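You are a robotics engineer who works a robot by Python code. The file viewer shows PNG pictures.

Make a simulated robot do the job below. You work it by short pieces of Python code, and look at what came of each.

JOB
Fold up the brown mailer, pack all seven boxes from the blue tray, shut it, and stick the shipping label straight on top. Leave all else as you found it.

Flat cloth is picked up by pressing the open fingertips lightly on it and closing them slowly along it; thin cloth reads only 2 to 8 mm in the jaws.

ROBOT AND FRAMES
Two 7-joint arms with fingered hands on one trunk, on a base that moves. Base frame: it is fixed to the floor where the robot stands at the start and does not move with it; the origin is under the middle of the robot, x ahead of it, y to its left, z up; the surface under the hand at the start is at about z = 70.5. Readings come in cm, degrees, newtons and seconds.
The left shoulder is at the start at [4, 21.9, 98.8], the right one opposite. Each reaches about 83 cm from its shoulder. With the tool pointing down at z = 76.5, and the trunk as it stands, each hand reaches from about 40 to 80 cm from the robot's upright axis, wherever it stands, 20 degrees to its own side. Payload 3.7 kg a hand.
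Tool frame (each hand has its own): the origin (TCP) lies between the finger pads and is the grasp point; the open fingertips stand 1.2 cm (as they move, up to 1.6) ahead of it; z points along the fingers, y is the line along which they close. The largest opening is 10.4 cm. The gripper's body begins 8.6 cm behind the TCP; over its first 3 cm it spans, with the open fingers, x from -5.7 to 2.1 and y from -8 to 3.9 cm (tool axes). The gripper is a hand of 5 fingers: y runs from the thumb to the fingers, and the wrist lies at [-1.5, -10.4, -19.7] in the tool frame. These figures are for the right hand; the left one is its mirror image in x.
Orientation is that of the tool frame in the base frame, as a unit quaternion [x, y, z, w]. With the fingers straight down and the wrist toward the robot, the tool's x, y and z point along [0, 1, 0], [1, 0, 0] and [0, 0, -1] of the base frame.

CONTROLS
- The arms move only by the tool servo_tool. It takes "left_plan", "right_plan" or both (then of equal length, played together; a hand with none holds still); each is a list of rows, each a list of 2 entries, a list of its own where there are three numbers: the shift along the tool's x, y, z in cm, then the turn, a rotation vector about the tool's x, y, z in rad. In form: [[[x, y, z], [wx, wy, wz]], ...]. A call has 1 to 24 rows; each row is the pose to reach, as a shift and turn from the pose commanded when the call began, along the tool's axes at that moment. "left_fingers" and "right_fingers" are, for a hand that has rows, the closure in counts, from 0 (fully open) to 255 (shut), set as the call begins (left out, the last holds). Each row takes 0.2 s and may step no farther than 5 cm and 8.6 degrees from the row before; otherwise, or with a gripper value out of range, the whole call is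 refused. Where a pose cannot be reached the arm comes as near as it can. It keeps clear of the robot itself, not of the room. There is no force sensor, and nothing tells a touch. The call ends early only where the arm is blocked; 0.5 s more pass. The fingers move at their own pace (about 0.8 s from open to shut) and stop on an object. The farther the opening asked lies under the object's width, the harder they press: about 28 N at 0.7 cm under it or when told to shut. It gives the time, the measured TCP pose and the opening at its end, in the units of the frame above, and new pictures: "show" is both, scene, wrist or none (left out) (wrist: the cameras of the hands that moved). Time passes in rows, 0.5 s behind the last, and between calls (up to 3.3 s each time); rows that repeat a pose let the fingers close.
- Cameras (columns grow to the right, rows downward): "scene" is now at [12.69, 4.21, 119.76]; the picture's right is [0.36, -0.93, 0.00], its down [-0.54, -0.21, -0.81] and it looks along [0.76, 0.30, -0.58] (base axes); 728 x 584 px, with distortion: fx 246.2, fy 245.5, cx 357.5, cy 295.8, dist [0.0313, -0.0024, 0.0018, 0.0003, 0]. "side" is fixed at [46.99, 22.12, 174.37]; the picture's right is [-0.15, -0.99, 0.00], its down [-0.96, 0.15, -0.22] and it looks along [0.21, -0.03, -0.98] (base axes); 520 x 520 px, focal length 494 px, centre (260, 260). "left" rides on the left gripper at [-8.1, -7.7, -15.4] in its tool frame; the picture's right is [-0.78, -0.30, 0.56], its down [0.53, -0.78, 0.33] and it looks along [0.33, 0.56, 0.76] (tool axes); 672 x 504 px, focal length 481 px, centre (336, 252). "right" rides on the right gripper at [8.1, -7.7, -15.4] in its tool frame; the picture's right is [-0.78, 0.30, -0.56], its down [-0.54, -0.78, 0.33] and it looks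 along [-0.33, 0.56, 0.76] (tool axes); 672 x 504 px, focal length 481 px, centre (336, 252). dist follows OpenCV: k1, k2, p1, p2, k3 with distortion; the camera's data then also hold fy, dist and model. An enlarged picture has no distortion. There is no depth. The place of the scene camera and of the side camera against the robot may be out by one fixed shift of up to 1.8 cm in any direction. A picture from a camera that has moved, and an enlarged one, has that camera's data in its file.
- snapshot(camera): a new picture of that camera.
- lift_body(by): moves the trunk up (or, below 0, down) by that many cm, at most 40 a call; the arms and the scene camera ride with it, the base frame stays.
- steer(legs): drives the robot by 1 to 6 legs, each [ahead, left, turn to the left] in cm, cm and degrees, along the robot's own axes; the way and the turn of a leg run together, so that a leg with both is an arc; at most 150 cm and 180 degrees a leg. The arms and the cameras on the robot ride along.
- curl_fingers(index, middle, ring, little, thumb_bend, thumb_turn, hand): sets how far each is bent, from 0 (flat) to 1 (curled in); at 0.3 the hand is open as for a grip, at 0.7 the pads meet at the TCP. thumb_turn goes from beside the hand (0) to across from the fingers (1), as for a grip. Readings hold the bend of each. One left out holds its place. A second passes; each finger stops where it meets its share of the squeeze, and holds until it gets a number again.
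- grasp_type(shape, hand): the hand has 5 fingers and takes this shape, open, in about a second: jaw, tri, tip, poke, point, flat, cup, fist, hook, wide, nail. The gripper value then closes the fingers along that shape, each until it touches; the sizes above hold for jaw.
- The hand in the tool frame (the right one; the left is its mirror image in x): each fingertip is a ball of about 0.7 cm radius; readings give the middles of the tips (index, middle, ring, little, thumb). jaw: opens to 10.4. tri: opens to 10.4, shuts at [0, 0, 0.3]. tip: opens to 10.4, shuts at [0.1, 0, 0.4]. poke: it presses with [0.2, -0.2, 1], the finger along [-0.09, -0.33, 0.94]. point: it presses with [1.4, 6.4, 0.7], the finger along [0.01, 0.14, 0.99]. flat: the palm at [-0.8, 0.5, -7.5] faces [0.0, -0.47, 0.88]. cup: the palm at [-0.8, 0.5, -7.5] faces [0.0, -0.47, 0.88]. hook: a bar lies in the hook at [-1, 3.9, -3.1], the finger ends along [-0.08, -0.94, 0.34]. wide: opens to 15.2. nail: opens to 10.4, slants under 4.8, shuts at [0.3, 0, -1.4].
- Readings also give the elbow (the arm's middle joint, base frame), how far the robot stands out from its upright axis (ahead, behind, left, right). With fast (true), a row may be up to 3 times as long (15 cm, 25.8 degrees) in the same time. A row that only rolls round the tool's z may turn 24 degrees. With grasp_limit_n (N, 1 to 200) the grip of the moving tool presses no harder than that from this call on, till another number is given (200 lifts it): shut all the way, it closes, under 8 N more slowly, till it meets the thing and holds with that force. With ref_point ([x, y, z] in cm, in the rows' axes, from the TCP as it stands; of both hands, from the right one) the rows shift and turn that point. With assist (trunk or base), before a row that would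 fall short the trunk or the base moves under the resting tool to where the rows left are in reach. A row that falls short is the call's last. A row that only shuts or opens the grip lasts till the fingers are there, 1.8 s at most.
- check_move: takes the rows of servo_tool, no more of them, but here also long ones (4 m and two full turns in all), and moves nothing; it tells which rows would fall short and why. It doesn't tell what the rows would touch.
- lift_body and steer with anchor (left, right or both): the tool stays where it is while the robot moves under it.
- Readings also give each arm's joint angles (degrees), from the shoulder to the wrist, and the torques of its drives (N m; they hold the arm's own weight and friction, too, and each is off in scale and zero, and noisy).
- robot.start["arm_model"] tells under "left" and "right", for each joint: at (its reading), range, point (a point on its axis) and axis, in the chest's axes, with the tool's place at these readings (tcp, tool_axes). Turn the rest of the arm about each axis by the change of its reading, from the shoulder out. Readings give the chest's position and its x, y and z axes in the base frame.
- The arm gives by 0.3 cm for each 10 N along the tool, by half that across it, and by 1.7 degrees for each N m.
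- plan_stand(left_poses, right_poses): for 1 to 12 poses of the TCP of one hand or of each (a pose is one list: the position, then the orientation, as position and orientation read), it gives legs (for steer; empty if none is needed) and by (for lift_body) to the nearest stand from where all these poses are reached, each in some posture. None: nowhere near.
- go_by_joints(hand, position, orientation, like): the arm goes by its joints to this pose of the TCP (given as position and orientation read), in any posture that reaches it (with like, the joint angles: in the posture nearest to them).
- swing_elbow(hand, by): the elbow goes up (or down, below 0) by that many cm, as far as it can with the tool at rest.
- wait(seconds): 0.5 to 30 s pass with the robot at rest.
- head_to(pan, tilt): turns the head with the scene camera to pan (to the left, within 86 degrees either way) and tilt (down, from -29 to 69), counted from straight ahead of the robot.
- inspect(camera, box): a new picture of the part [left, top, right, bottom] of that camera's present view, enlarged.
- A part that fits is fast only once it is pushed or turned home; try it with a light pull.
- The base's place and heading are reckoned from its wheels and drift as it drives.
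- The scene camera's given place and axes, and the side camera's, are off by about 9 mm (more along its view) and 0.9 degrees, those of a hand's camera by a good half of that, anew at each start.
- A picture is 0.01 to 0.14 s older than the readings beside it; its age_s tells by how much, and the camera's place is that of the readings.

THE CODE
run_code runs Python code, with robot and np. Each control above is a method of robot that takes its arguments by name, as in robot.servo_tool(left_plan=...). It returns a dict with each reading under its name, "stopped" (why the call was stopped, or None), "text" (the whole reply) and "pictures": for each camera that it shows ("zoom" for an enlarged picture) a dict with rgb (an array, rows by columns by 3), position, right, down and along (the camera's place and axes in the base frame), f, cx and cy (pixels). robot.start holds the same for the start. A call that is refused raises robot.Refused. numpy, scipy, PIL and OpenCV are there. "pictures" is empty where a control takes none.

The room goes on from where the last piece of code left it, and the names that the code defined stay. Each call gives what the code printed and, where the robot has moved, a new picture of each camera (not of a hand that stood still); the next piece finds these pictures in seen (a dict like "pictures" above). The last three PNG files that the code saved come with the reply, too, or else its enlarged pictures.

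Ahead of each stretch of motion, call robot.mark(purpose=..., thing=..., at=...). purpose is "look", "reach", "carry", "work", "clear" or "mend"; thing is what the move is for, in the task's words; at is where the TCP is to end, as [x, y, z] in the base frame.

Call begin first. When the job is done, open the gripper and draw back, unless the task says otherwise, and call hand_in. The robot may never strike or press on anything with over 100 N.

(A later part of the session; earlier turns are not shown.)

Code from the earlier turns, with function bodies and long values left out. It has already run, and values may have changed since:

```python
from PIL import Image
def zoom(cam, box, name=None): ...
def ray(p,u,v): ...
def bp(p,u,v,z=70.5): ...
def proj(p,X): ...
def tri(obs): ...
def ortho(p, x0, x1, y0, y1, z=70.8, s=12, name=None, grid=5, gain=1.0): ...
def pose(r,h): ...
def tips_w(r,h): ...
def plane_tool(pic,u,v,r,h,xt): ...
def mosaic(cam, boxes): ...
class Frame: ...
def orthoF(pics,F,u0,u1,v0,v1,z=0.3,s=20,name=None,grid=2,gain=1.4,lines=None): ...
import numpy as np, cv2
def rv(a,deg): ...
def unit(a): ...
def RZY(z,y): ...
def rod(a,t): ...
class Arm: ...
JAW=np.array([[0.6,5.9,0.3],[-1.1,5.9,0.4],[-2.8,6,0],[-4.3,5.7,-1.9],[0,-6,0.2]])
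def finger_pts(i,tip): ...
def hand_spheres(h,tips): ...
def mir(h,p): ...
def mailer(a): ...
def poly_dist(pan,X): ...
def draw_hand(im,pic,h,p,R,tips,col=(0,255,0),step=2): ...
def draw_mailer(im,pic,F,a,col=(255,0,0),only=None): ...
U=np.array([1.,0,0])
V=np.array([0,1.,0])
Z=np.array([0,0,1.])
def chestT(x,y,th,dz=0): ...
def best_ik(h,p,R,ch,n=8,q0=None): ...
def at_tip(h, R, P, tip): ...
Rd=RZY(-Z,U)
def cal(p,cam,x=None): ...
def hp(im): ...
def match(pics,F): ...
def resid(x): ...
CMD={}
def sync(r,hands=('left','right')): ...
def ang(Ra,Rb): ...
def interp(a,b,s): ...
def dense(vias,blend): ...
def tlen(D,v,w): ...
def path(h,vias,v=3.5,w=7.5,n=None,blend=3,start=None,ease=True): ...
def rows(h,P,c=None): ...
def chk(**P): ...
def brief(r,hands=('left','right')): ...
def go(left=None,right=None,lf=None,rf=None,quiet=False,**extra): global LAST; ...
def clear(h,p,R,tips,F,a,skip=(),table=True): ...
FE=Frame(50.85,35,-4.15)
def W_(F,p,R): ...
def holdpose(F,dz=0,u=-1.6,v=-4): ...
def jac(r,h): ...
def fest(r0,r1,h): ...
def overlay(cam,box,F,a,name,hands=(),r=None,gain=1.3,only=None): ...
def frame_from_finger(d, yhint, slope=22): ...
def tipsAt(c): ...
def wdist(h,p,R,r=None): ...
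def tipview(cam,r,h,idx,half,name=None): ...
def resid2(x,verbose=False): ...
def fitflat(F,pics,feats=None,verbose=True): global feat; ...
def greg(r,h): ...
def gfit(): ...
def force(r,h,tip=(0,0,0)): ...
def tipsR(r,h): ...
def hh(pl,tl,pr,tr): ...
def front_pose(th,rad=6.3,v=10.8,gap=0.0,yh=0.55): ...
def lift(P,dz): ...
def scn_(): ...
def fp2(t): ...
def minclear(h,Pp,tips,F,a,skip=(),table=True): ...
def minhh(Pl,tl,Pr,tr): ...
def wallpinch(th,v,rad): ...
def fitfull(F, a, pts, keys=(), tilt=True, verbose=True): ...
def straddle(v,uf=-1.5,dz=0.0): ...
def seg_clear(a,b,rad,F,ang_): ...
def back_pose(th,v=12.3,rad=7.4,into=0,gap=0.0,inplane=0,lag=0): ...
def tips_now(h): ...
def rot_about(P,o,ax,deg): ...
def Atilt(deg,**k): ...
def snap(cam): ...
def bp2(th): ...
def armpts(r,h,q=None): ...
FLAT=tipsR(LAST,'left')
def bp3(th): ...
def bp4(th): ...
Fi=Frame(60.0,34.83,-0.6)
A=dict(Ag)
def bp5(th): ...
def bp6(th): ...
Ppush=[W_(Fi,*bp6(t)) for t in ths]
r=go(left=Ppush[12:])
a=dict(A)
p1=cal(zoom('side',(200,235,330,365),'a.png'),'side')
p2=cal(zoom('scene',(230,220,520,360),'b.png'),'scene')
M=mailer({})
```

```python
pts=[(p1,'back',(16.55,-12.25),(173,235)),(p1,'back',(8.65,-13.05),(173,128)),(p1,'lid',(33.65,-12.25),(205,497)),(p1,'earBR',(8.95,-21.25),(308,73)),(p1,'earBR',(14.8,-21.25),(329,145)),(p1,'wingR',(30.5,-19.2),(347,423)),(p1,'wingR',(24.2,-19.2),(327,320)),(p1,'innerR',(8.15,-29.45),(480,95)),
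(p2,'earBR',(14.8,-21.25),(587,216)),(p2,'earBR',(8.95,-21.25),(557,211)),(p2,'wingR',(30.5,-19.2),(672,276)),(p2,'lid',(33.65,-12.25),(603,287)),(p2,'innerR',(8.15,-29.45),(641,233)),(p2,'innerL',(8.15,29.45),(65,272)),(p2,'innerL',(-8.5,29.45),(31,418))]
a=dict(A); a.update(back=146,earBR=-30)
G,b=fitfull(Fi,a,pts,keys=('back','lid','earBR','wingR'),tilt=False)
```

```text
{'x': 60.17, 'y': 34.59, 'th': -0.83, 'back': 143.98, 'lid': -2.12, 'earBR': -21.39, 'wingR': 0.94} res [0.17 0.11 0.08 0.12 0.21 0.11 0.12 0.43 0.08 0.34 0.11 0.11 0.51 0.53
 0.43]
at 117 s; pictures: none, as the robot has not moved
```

```python
Fi=Frame(60.05,34.75,-0.7)
def bear(e,wall,s=5.6,rad=6.3,gap=0.0,into=0,inplane=16,lag=0,dn=0.0):
    Rb=rv(-V,wall); Rl=rv(-V,wall-lag)
    d=Rl@(rv(U,-into)@rv(Z,-inplane)@(-V))
    R=frame_from_finger(d,Rl@(-Z),48)
    c,s_=np.cos(np.radians(e)),np.sin(np.radians(e)); o=0.85+gap
    P=np.array([8.65,13.05,0.13])+Rb@np.array([rad,s*c+o*s_,s*s_-o*c+dn])
    return at_tip('left',R,P,FLAT[1]),R
a=dict(A); a.update(back=70,earBL=-10,earBR=-10)
ret=[bp6(t) for t in (140,120,100,82,66)]+[back_pose(58,rad=7.3,v=14,into=0,inplane=14,lag=0),bear(-12,68,gap=0.6,into=-10,inplane=17)]
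Pr=path('left',[W_(Fi,*e) for e in ret],v=3.0,w=8,blend=1.5)
print(len(Pr))
for p,R in Pr: 
    q=Fi.l(p+R@mir('left',FLAT[1])); th=np.degrees(np.arctan2(q[2]-.13,q[0]-8.65))+6.6
    a['back']=max(70,th); print(q.round(1),round(th), clear('left',p,R,FLAT,Fi,a), round(wdist('left',p,R),1))
a['back']=70
for e in (0,30,60,90,115,140):
    a['earBL']=e; P=W_(Fi,*bear(e,70,into=np.interp(e,[0,60,140],[-8,-6,-6]))); print(e,clear('left',*P,FLAT,Fi,a), round(wdist('left',*P),1),hh(P,FLAT,CMD['right'],JAW))
print(chk(left=Pr)['text'][:100])
```

```text
16
[2.4 9.6 3.1] 161 {'back': (-0.18, 'ring'), 'earBL': (0.01, 'little'), 'lid': (0.45, 'middle'), 'base': (0.81, 'little'), 'sideL': (0.83, 'little'), 'table': (1.07, 'little'), 'wingL': (1.33, 'index')} 48.4
[2.9 9.6 4. ] 153 {'back': (-0.12, 'ring'), 'earBL': (0.04, 'little'), 'lid': (0.45, 'middle'), 'wingL': (1.19, 'index'), 'base': (1.23, 'little'), 'sideL': (1.23, 'little'), 'table': (1.49, 'little')} 48.7
[3.4 9.6 4.9] 144 {'back': (-0.09, 'ring'), 'earBL': (-0.04, 'little'), 'lid': (0.35, 'middle'), 'wingL': (0.6, 'thumbP'), 'base': (1.65, 'little'), 'sideL': (1.65, 'little'), 'table': (1.91, 'little')} 48.9
[4.1 9.7 5.7] 135 {'earBL': (-0.13, 'little'), 'back': (-0.08, 'ring'), 'wingL': (0.13, 'thumbP'), 'lid': (0.3, 'middle'), 'sideL': (2.0, 'little'), 'base': (2.01, 'little'), 'table': (2.26, 'little')} 49.5
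[5.1 9.7 6.4] 126 {'wingL': (-0.2, 'thumbP'), 'earBL': (-0.15, 'little'), 'back': (-0.06, 'ring'), 'lid': (0.26, 'index'), 'sideL': (2.3, 'little'), 'base': (2.32, 'little')} 50.5
[6.  9.8 6.9] 118 {'wingL': (-0.46, 'thumbP'), 'earBL': (-0.21, 'little'), 'back': (-0.05, 'ring'), 'lid': (0.2, 'index')} 51.5
[7.1 9.9 7.2] 109 {'wingL': (-0.74, 'thumbP'), 'earBL': (-0.2, 'little'), 'back': (-0.02, 'ring'), 'lid': (0.12, 'index')} 52.8
[8.2 9.9 7.4] 100 {'wingL': (-0.95, 'thumbP'), 'earBL': (-0.24, 'little'), 'back': (-0.01, 'ring'), 'lid': (0.07, 'index')} 53.9
[ 9.2 10.   7.4] 92 {'wingL': (-0.89, 'thumb'), 'earBL': (-0.34, 'little'), 'back': (-0.03, 'ring'), 'lid': (0.01, 'index')} 54.7
[10.1 10.   7.3] 85 {'wingL': (-0.84, 'thumb'), 'earBL': (-0.51, 'little'), 'back': (-0.08, 'ring'), 'lid': (-0.01, 'index')} 55.4
[11.1 10.1  7. ] 77 {'wingL': (-0.8, 'thumb'), 'earBL': (-0.75, 'littleP'), 'back': (-0.13, 'ring'), 'lid': (-0.04, 'index')} 56.0
[12.  10.2  6.7] 70 {'earBL': (-1.05, 'littleP'), 'wingL': (-0.84, 'thumb'), 'back': (-0.12, 'ring'), 'lid': (0.01, 'index')} 56.7
[12.9 12.2  6.1] 62 {'earBL': (-0.76, 'little'), 'wingL': (-0.25, 'thumbP'), 'back': (0.75, 'ring'), 'lid': (1.24, 'middle')} 56.9
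[13.3 15.4  5.5] 55 {'earBL': (-0.84, 'little'), 'wingL': (1.48, 'thumb'), 'table': (2.42, 'little')} 55.6
[13.4 17.2  5.2] 53 {'earBL': (-0.54, 'ringM'), 'table': (2.08, 'little'), 'wingL': (2.25, 'thumb')} 53.9
[13.4 18.2  5. ] 52 {'earBL': (-0.26, 'ring'), 'table': (1.93, 'little')} 52.9
0 {'earBL': (-0.58, 'ring'), 'innerL': (2.36, 'little')} 51.8 (16.2, 'ring', 'indexM')
30 {'earBL': (0.02, 'middle')} 49.4 (13.9, 'ring', 'indexM')
60 {'earBL': (0.02, 'middle')} 47.0 (11.4, 'ring', 'indexM')
90 {'earBL': (0.02, 'middle')} 45.2 (9.1, 'ring', 'middleM')
115 {'earBL': (0.02, 'middle')} 44.8 (8.1, 'ring', 'middleM')
140 {'earBL': (0.02, 'middle')} 45.6 (8.0, 'little', 'middleM')
every row is in reach
left fingertips at the last pose, as now bent (base frame): [[74.9, 53.3, 77.9], [74.2, 53.0, 75.4], [72.6, 54.4, 74.2], [71.1, 57.2, 73.1], [74.2, 56.4, 82.5]]
every row is in reach
left fingertips at the last pose, as now bent (base frame): [[74.9, 53.3, 77.9
at 117 s; pictures: scene, side
```

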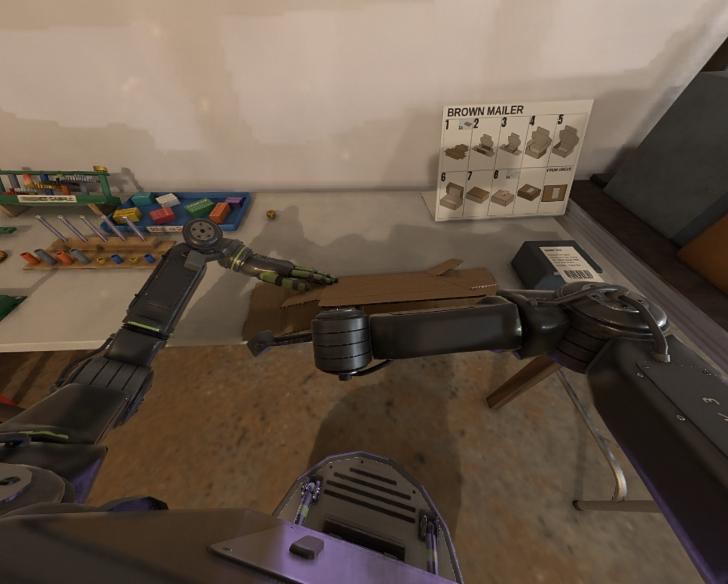

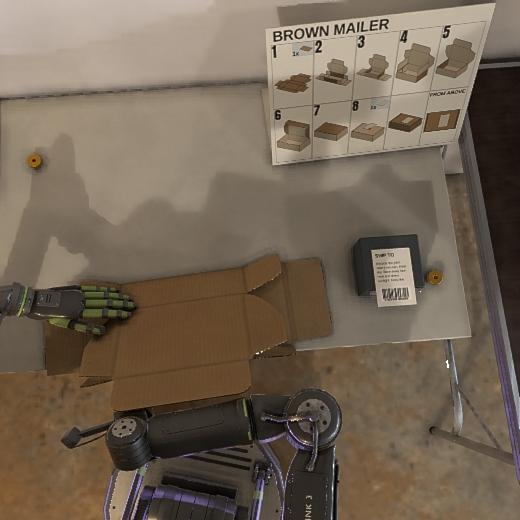

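```python
ret[-1]=bear(-12,68,gap=0.6,into=-3,inplane=17)
Pr=path('left',[W_(Fi,*e) for e in ret],v=3.0,w=8,blend=1.5)
robot.mark(purpose="reach",thing="back left ear of the brown mailer",at=[float(x) for x in Pr[-1][0].round(1)])
r=go(left=Pr)
a=dict(A); a.update(back=70,earBL=-5,earBR=-10)
p1=overlay('side',(20,120,340,440),Fi,a,'a.png',hands=('left','right'))
p2=overlay('scene',(220,100,520,360),Fi,a,'b.png',hands=('left','right'))
```

```text
TEXT: ["left joints allow a turn about the tool's z of: [60.0, -50.0]"]
left p [66.5  58.56 81.66] err [-0.11  0.05  0.19] rot [-0.  -0.1  0. ] w 0.02 
   q [38.2, 45.0, -10.9, 56.8, 120.5, -102.3, 28.7] tau [18.42, 9.18, 4.97, 4.26, 0.84, 0.0, -0.14] 
   tips [[-1.22, 9.74, -2.58], [1.15, 10.56, -1.92], [3.32, 9.74, -2.4], [5.51, 7.5, -3.65], [-4.12, 5.73, -4.67]] [0.0, 0.0, 0.0, 0.0, 0.7, 0.0]
t 120.3 stopped None chest [12.19, 44.99, 98.33]
at 120 s; pictures: scene, left, side, a.png, b.png
```

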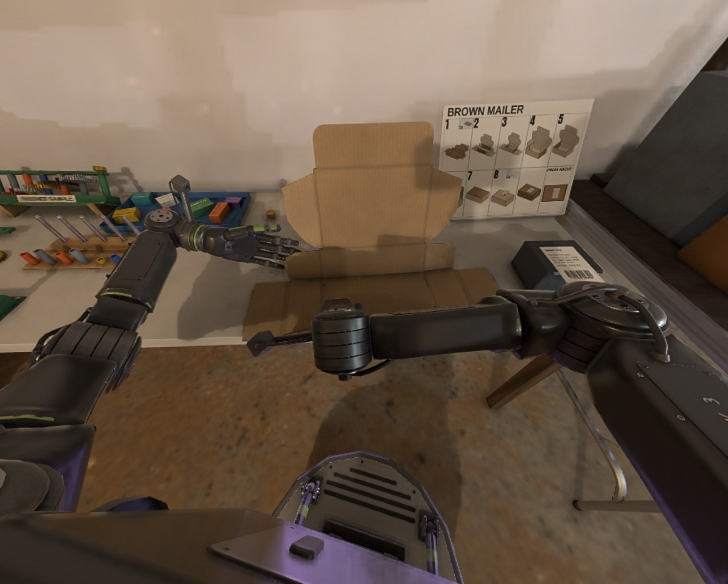

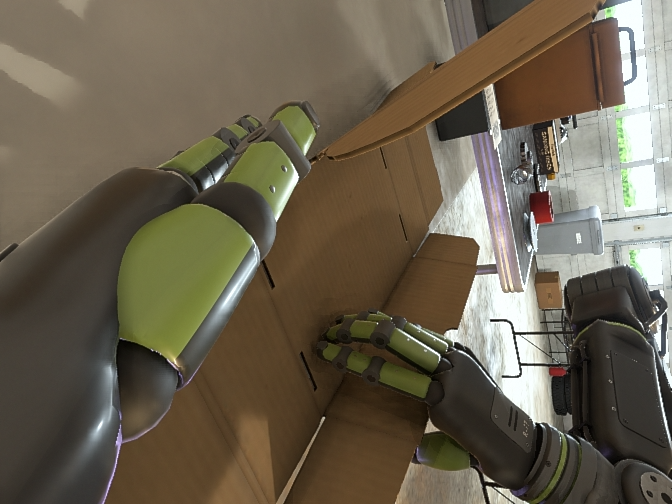

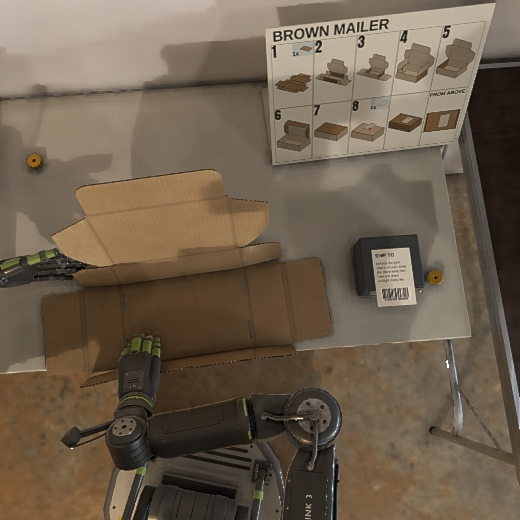

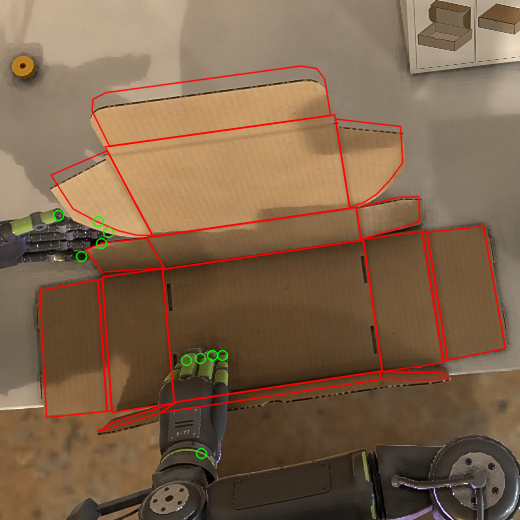

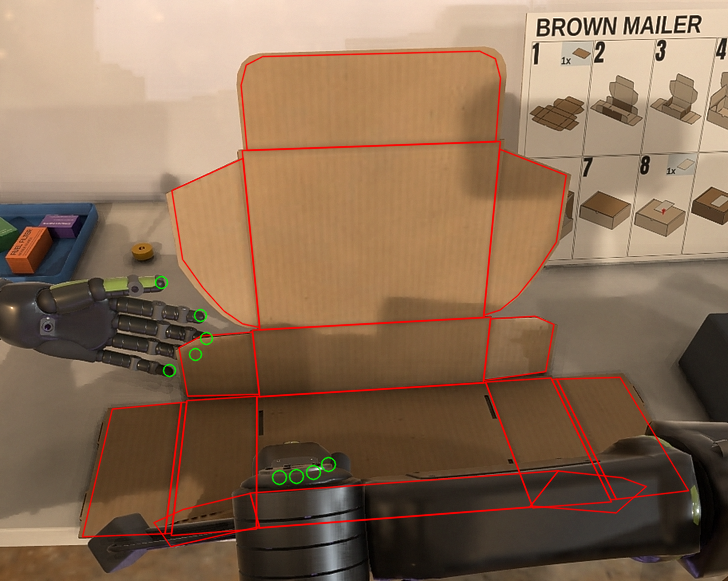

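```python
A.update(back=72,earBR=-10,earBL=-3)
es=[5,22,40,58,76,94,110,124,136,146]
Pe=[W_(Fi,*bear(e,72,s=5.6,rad=np.interp(e,[0,40],[6.1,5.7]),into=np.interp(e,[0,60,140],[-4,-6,-6]),inplane=17,dn=np.interp(e,[90,140],[0,0.3]))) for e in es]
a=dict(A)
for e,P in zip(es,Pe):
    a['earBL']=e; print(e,clear('left',*P,FLAT,Fi,a))
print(chk(left=Pe)['text'][:60])
robot.mark(purpose="work",thing="back left ear of the brown mailer",at=[float(x) for x in Pe[-1][0].round(1)])
r=go(left=Pe)
a['earBL']=143
p1=overlay('side',(40,220,200,380),Fi,a,'a.png',hands=('left','right'))
p2=overlay('scene',(240,200,420,360),Fi,a,'b.png',hands=('left','right'))
```

```text
5 {'earBL': (-0.19, 'ring'), 'innerL': (2.23, 'little'), 'table': (2.45, 'little')}
22 {'earBL': (0.02, 'middle')}
40 {'earBL': (0.02, 'middle')}
58 {'earBL': (0.02, 'middle')}
76 {'earBL': (0.02, 'middle')}
94 {'earBL': (0.02, 'middle')}
110 {'earBL': (0.06, 'middle')}
124 {'earBL': (0.13, 'middle')}
136 {'earBL': (0.22, 'middle')}
146 {'earBL': (0.27, 'middle')}
every row is in reach
left fingertips at the last pose, as now bent (base frame): [[67.2, 43.9, 79.9], [66.5, 43.6, 77.4], [65.7, 45.2, 75.8], [64.5, 48.1, 74.7], [66.9, 47.2, 84.2]]
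every row is in reach
left fingertips at the last pose, as n
TEXT: ["left joints allow a turn about the tool's z of: [110.0, -100.0]"]
left p [58.63 48.71 83.  ] err [-0.22 -0.12  0.24] rot [-0.1  0.1  0. ] w 0.02 
   q [21.0, 44.8, -7.3, 93.7, 118.0, -79.5, 42.5] tau [13.91, 9.13, 6.12, 4.44, 0.63, 0.66, -0.07] 
   tips [[-1.22, 9.74, -2.58], [0.95, 10.39, -1.71], [3.29, 9.8, -2.31], [5.51, 7.5, -3.65], [-4.12, 5.73, -4.67]] [0.0, 0.02, 0.0, 0.0, 0.7, 0.0]
t 122.8 stopped None chest [12.16, 44.97, 98.33]
at 123 s; pictures: scene, left, side, a.png, b.png
```

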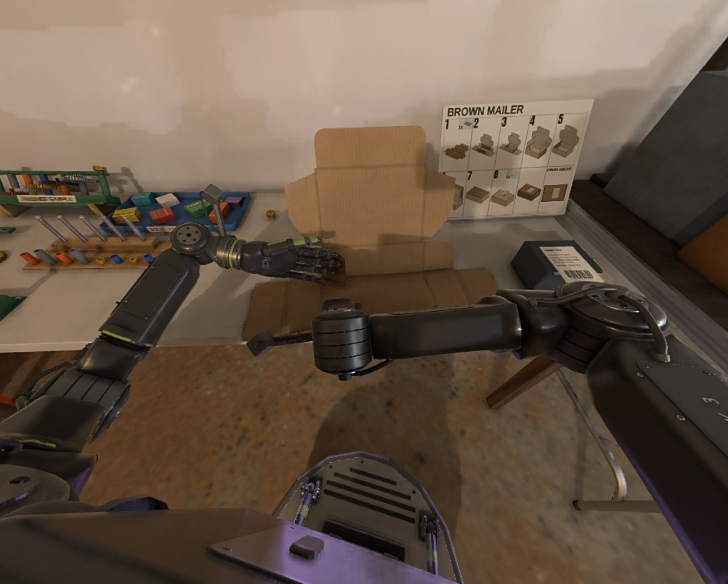

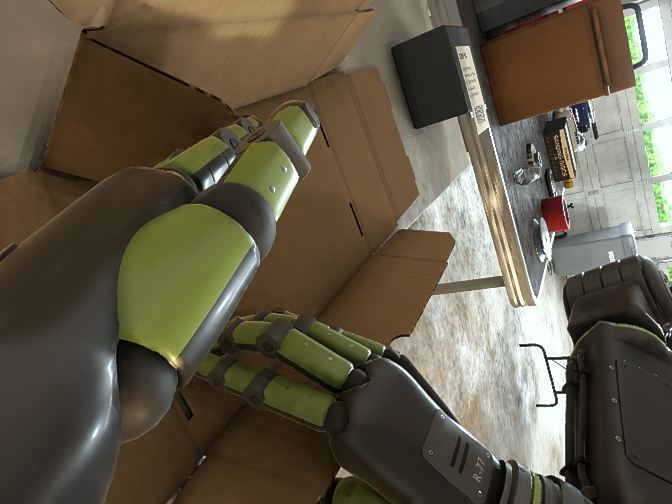

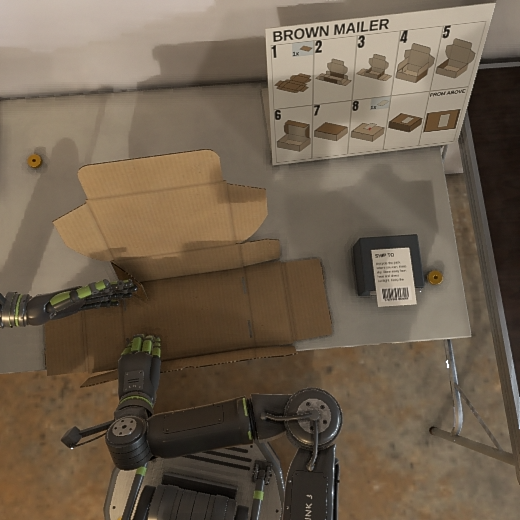

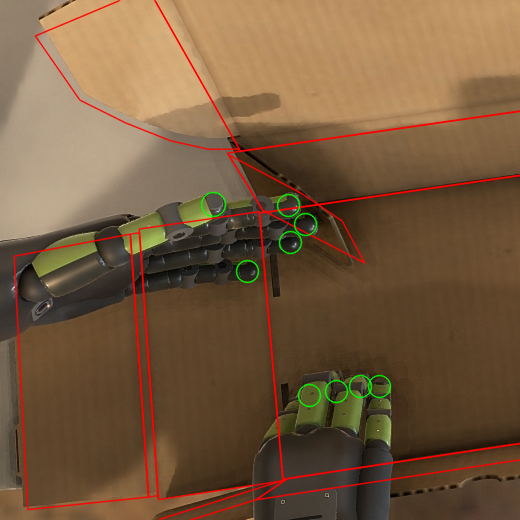

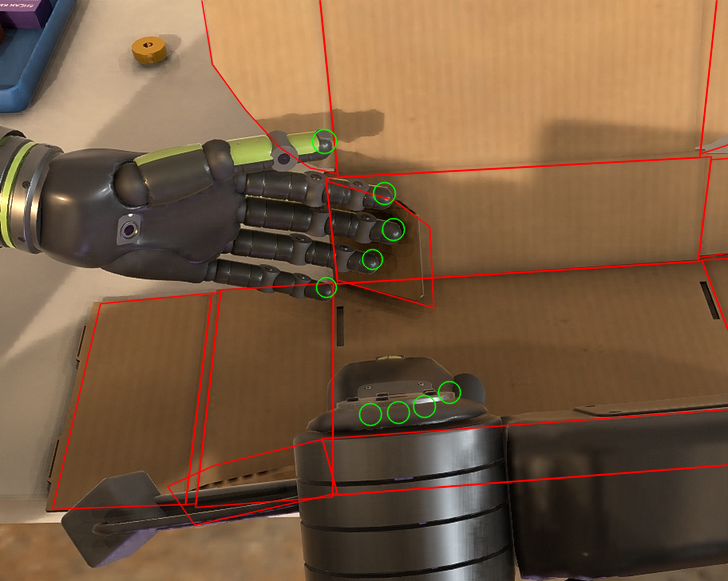

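```python
def fear(e,wall,s=5.6,rad=5.8,gap=0.0,yaw=0,inplane=17,dn=0.0):
    # flat left hand at the front-left ear; yaw>0 turns the fingers toward +u
    Rw=rv(V,wall)
    d=rv(Z,yaw)@(-V*np.cos(np.radians(inplane))-Z*np.sin(np.radians(inplane)))
    R=frame_from_finger(d,U,48)
    c,s_=np.cos(np.radians(e)),np.sin(np.radians(e)); o=0.85+gap
    P=np.array([-8.65,13.05,0.13])+Rw@np.array([-rad,s*c+o*s_,s*s_-o*c+dn])
    return at_tip('left',R,P,FLAT[1]),R
print(Fi.l(CMD['right'][0]))
Fn=Frame(56.2,34.9,-3.0)   # expected after the drag
A.update(earBL=64)
out=[W_(Fi,*bear(100,70,rad=5.8,into=-6,inplane=17)),W_(Fi,*bear(60,72,rad=5.8,gap=2.5,into=-6,inplane=17))]
pre=W_(Fn,*fear(-9,80,s=10.5,gap=2.0,yaw=5))
mid=W_(Fi,*fear(-9,80,s=12.5,gap=-7.0,yaw=0,rad=6.5))
Pl=path('left',out+[mid,pre],v=2.6,blend=3)
Rh=Fi.R@rv(Z,-3.5)@Rd
def rp(u,v,z): return Fi.w([u,v,z]),Rh
Pr_=path('right',[rp(-10.4,9.5,3.7),rp(-12.8,-3.3,3.9),rp(-17.9,-3.3,3.9),rp(-13.9,-2.4,3.0)],v=2.6,blend=1.0)
print(len(Pl),len(Pr_))
for p,R in Pr_: print(Fi.l(p).round(1),clear('right',p,R,JAW,Fi,A),round(wdist('right',p,R),1))
for p,R in Pl: print(Fi.l(p+R@mir('left',FLAT[1])).round(1),clear('left',p,R,FLAT,Fi,A),round(wdist('left',p,R),1))
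Pr2=[CMD['right']]*4+Pr_
print(minhh(Pl,FLAT,Pr2,JAW))
print(robot.check_move.__doc__)
_=chk(left=Pl); _=chk(right=Pr_)
```

```text
[-9.78 10.23  0.3 ]
16 11
[-10.   10.    1.5] {'base': (0.15, 'middle'), 'table': (0.41, 'middle'), 'front': (1.2, 'palm'), 'earFL': (2.05, 'palm'), 'sideL': (2.23, 'index')} 38.2
[-10.4   9.3   3.5] {'base': (2.1, 'middle'), 'table': (2.36, 'middle')} 37.4
[-10.9   6.9   3.7] {'front': (2.28, 'indexP'), 'base': (2.38, 'middle')} 35.7
[-11.3   4.4   3.8] {'front': (1.9, 'indexP'), 'base': (2.42, 'middle')} 34.0
[-11.8   2.    3.8] {'front': (1.52, 'indexP'), 'base': (2.46, 'middle')} 32.5
[-12.3  -0.5   3.9] {'front': (1.14, 'indexP')} 31.2
[-12.9  -2.9   3.9] {'front': (0.65, 'indexP')} 29.8
[-15.3  -3.3   3.9] {'front': (-0.99, 'ringM')} 27.4
[-17.1  -3.1   3.7] {'front': (0.26, 'middleM')} 25.8
[-15.1  -2.7   3.3] {'front': (-1.0, 'ringM'), 'base': (1.98, 'middle'), 'table': (2.17, 'middle')} 27.9
[-13.9  -2.4   3. ] {'front': (-0.63, 'indexP'), 'base': (1.64, 'middle'), 'table': (1.9, 'middle')} 29.1
[ 6.1 10.1  7. ] {'earBL': (-0.9, 'ringM')} 44.8
[ 5.7 12.2  7.3] {'earBL': (-0.97, 'middleM')} 44.8
[ 6.  14.7  7.2] {'earBL': (-0.68, 'middle')} 45.7
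[ 6.7 17.2  6.9] {'earBL': (1.13, 'middle')} 47.0
[ 6.  19.4  6.7] {} 47.2
[ 4.1 20.7  6.8] {} 46.0
[ 2.  21.9  6.9] {} 44.8
[-0.  23.1  7. ] {} 43.6
[-2.1 24.3  7.1] {} 42.6
[-4.2 25.4  7.1] {} 41.5
[-6.6 25.9  7. ] {} 40.0
[-9.  25.5  6.6] {} 38.0
[-11.4  25.    6.1] {} 36.0
[-13.8  24.4   5.7] {} 34.1
[-15.8  23.9   5.3] {} 32.5
[-17.   23.6   5.1] {} 31.7
(7.9, 'little', 'middleM', 0)
None
every row is in reach
left fingertips at the last pose, as now bent (base frame): [[43.2, 59.0, 78.2], [43.3, 58.6, 75.7], [43.1, 60.2, 73.8], [42.4, 63.2, 72.4], [41.8, 62.3, 82.2]]
every row is in reach
right fingertips at the last pose, as now bent (base frame): [[52.0, 32.7, 73.1], [51.8, 31.0, 72.9], [51.8, 29.3, 73.3], [51.3, 27.8, 75.1], [40.2, 33.0, 73.2]]
at 123 s; pictures: scene, side
```

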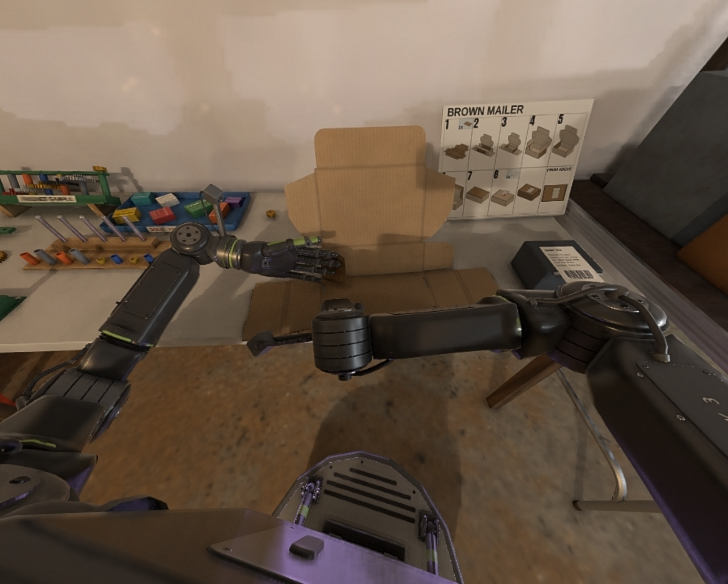

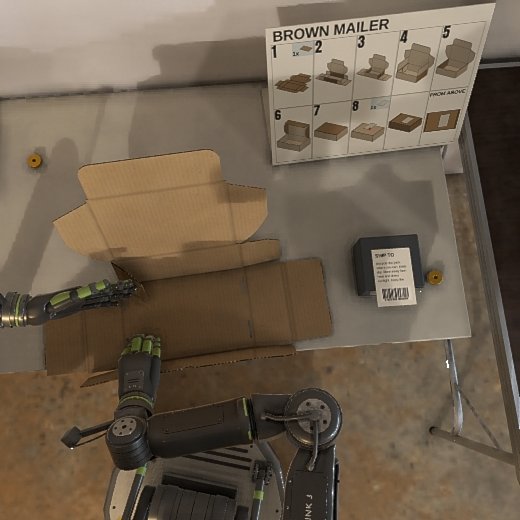

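```python
Pa=path('right',[rp(-10.4,9.5,3.7),rp(-12.5,-3.3,3.9),rp(-17.2,-3.3,3.9)],v=2.6,blend=1.0)
Pb=path('right',[rp(-13.9,-2.2,2.6)],v=2.0,start=Pa[-1])
Pr2=[CMD['right']]*4+Pa+Pb
print(len(Pl),len(Pr2),minhh(Pl,FLAT,Pr2,JAW))
robot.mark(purpose="carry",thing="brown mailer, to the table's edge",at=[float(x) for x in Pr2[-1][0].round(1)])
r=go(left=Pl,right=Pr2)
p1=overlay('side',(20,140,340,460),Fn,A,'a.png',hands=('left','right'))
p2=overlay('scene',(200,120,520,400),Fn,A,'b.png',hands=('left','right'))
```

```text
16 18 (7.9, 'little', 'middleM', 0)
TEXT: ["left joints allow a turn about the tool's z of: [160.0, -190.0]", "right joints allow a turn about the tool's z of: [280.0, -60.0]"]
left p [34.55 64.41 78.43] err [-0.07  0.04  0.09] rot [-0.1  0.1  0.1] w 0.02 
   q [-41.9, 28.9, 49.1, 125.4, 124.2, -98.9, 14.0] tau [-2.8, 7.06, 4.49, 3.96, 0.85, 0.3, -0.12] 
   tips [[-1.22, 9.74, -2.58], [1.2, 10.55, -1.88], [3.29, 9.8, -2.31], [5.51, 7.5, -3.65], [-4.12, 5.73, -4.67]] [0.0, 0.0, 0.0, 0.0, 0.7, 0.0]
right p [45.98 32.9  72.97] err [-0.14  0.18 -0.13] rot [ 0.2 -0.   0.1] w 10.02 
   q [80.3, 23.5, -94.3, 130.7, -139.1, 90.8, -88.0] tau [10.31, -1.66, 5.75, -1.18, -0.85, -0.07, 0.02] 
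   tips [[0.6, 5.86, 0.33], [-1.15, 5.88, 0.33], [-2.76, 5.94, 0.0], [-4.25, 5.65, -1.71], [0.05, -5.8, 0.08]] [0.3, 0.3, 0.3, 0.31, 0.13, 0.98]
t 127.8 stopped None chest [12.16, 44.96, 98.36]
at 128 s; pictures: scene, right, left, side, a.png, b.png
```

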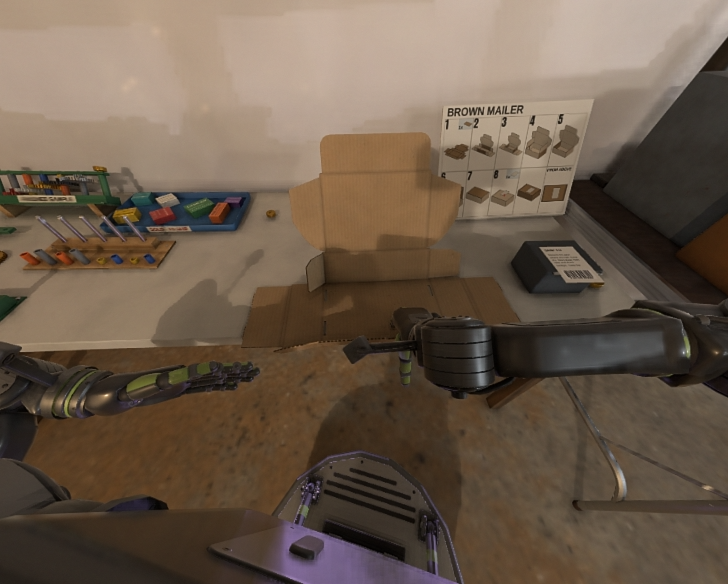

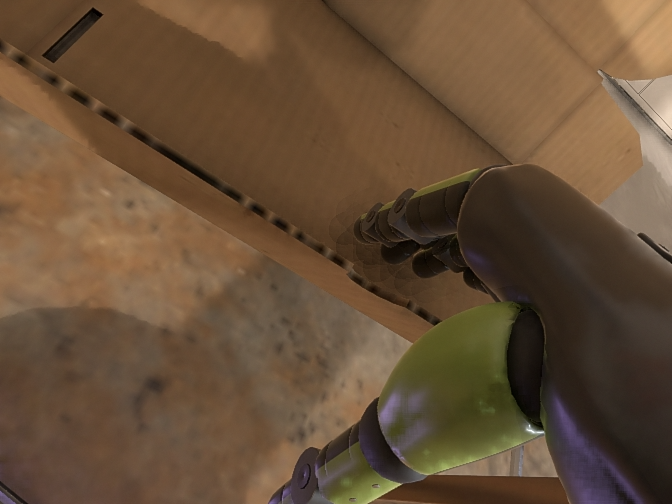

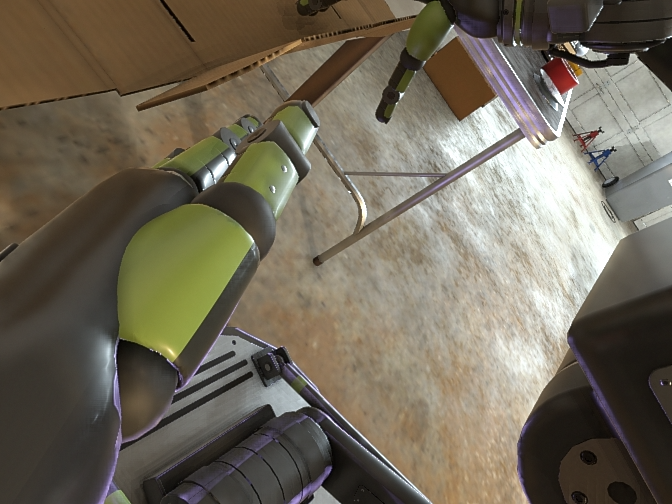

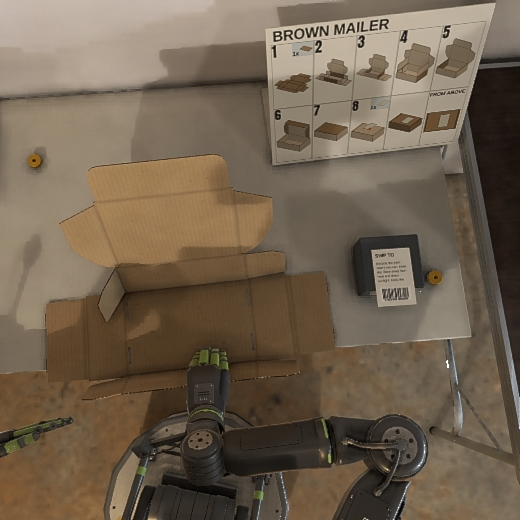

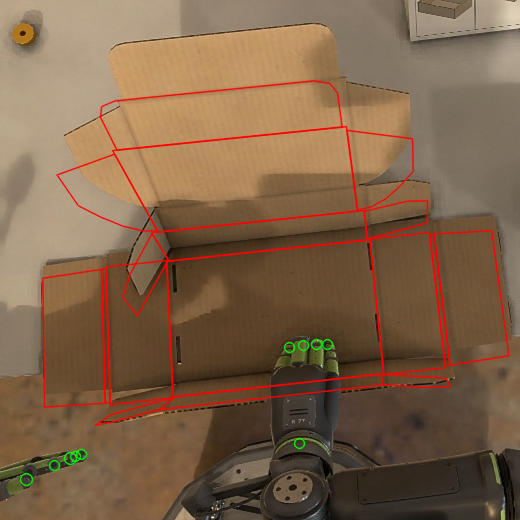

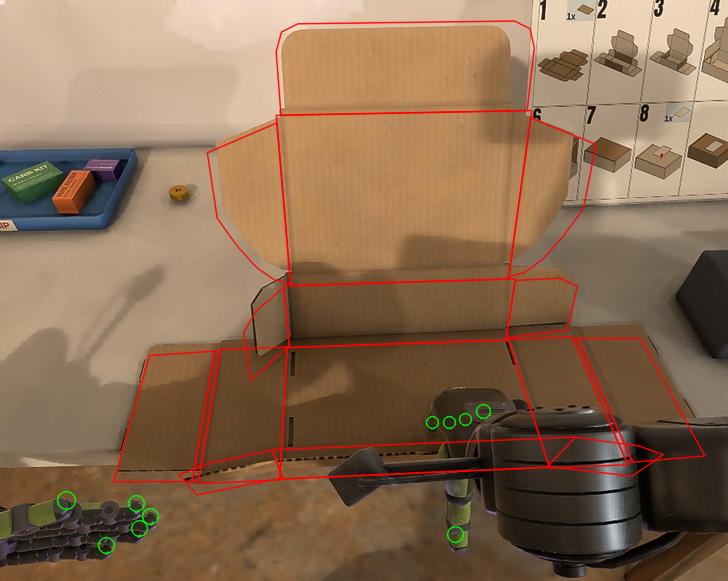

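```python
p1=cal(zoom('side',(35,235,205,405),'a.png'),'side')
p2=cal(zoom('side',(190,225,360,395),'b.png'),'side')
p3=cal(zoom('scene',(235,230,395,360),'c.png'),'scene')
```

```text
at 128 s; pictures: a.png, b.png, c.png
```

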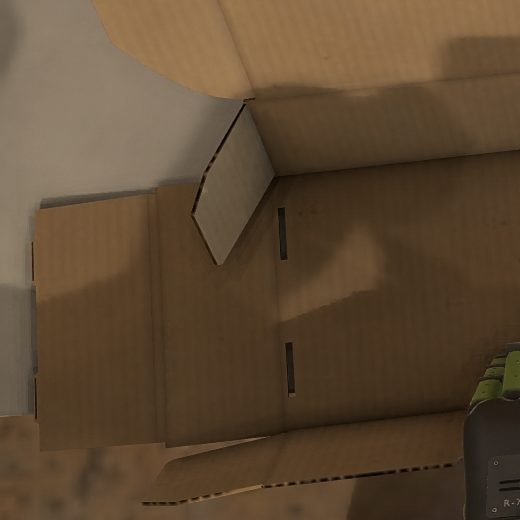

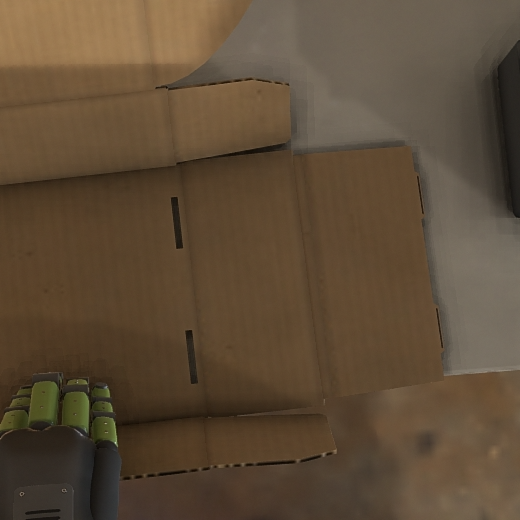

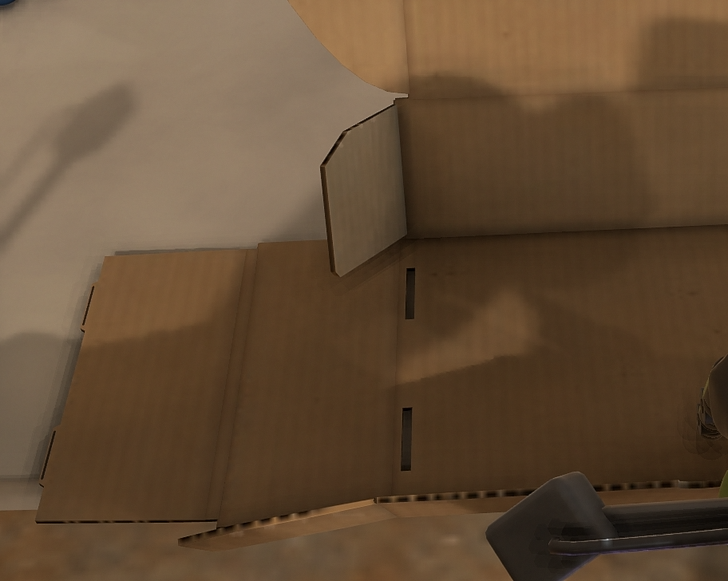

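```python
pts=[(p1,'innerL',(8.15,29.45),(36,209)),(p1,'innerL',(-8.15,29.45),(39,450)),(p1,'sideL',(8.75,21.25),(159,186)),(p1,'sideL',(-8.75,21.25),(166,446)),
(p1,'base',(6.4,12.72),(281,208)),(p1,'base',(-6.4,12.72),(292,396)),(p1,'back',(16.55,13.05),(244,99)),(p1,'earBL',(14.8,21.25),(193,213)),(p1,'earBL',(8.95,21.25),(219,266)),(p1,'earFL',(-14.8,21.25),(143,504)),(p1,'front',(-16.4,13.05),(263,487)),
(p2,'innerR',(8.15,-29.45),(411,146)),(p2,'innerR',(-8.15,-29.45),(444,379)),(p2,'base',(6.4,-12.72),(175,197)),(p2,'base',(-6.4,-12.72),(195,384)),(p2,'back',(16.55,-13.05),(168,88)),(p2,'earBR',(14.8,-21.25),(289,85)),(p2,'earFR',(-14.8,-21.25),(337,452)),
(p3,'innerL',(8.15,29.45),(106,256)),(p3,'innerL',(-8.15,29.45),(37,521)),(p3,'base',(6.4,12.72),(411,268)),(p3,'base',(-6.4,12.72),(406,470)),(p3,'back',(16.55,13.05),(396,98)),(p3,'earBL',(14.8,21.25),(323,166)),(p3,'earBL',(8.95,21.25),(336,276)),(p3,'earFL',(-14.8,21.25),(180,541)),(p3,'front',(-16.4,13.05),(376,500))]
G,b=fitfull(Fn,A,pts,keys=('back','front','earBL','earFL','earBR','earFR'),tilt=False)
G2,b2=fitfull(Fn,A,pts,keys=('back','front','earBL','earFL','earBR','earFR','sideL','sideR'),tilt=True)
for F_ in (G,G2):
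  for uv in [(-8.15,29.45),(-8.65,0),(-8.15,-29.45)]: print(uv,FE.l(F_.w([uv[0],uv[1],0])).round(2))
```

```text
{'x': 57.85, 'y': 34.43, 'th': -2.65, 'back': 59.65, 'front': 63.22, 'earBL': 68.19, 'earFL': -7.64, 'earBR': -4.78, 'earFR': -4.26} res [0.17 0.28 0.18 0.03 0.03 0.03 0.15 0.11 0.13 0.14 0.09 0.38 0.31 0.21
 0.19 0.25 0.22 0.26 0.47 0.33 0.18 0.23 0.18 0.23 0.04 0.15 0.1 ]
{'x': 57.81, 'y': 34.41, 'th': -2.76, 'z': 0.02, 'roll': -0.74, 'pitch': -0.13, 'back': 58.94, 'front': 63.83, 'earBL': 68.46, 'earFL': -7.5, 'earBR': -4.53, 'earFR': -3.88, 'sideL': 2.08, 'sideR': 3.83} res [0.1  0.2  0.17 0.02 0.09 0.03 0.14 0.13 0.13 0.08 0.06 0.19 0.15 0.19
 0.19 0.3  0.22 0.31 0.43 0.4  0.22 0.14 0.15 0.19 0.06 0.11 0.02]
(-8.15, 29.45) [-1.89 29.16  0.  ]
(-8.65, 0) [-1.62 -0.29  0.  ]
(-8.15, -29.45) [ -0.35 -29.72   0.  ]
(-8.15, 29.45) [-1.88 29.16  0.  ]
(-8.65, 0) [-1.66 -0.29  0.  ]
(-8.15, -29.45) [ -0.45 -29.72   0.  ]
at 128 s; pictures: none, as the robot has not moved
```

```python
Fi=G; A.update({k:float(b[k]) for k in ('back','front','earBL','earFL','earBR','earFR')})
q0=zoom('side',(50,140,310,400),'a.png')
r=robot.wait(seconds=6)
q1=zoom('side',(50,140,310,400),'b.png')
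d=np.abs(q0['rgb'].astype(int)-q1['rgb'].astype(int)).max(2)
Image.fromarray(np.clip(d*4,0,255).astype(np.uint8)).save('c.png')
print(clear('right',*pose(r,'right'),JAW,Fi,A))
```

```text
{'base': (1.1, 'middle'), 'table': (1.36, 'middle'), 'front': (2.33, 'thumbMC')}
at 134 s; pictures: scene, side, a.png, b.png, c.png
```

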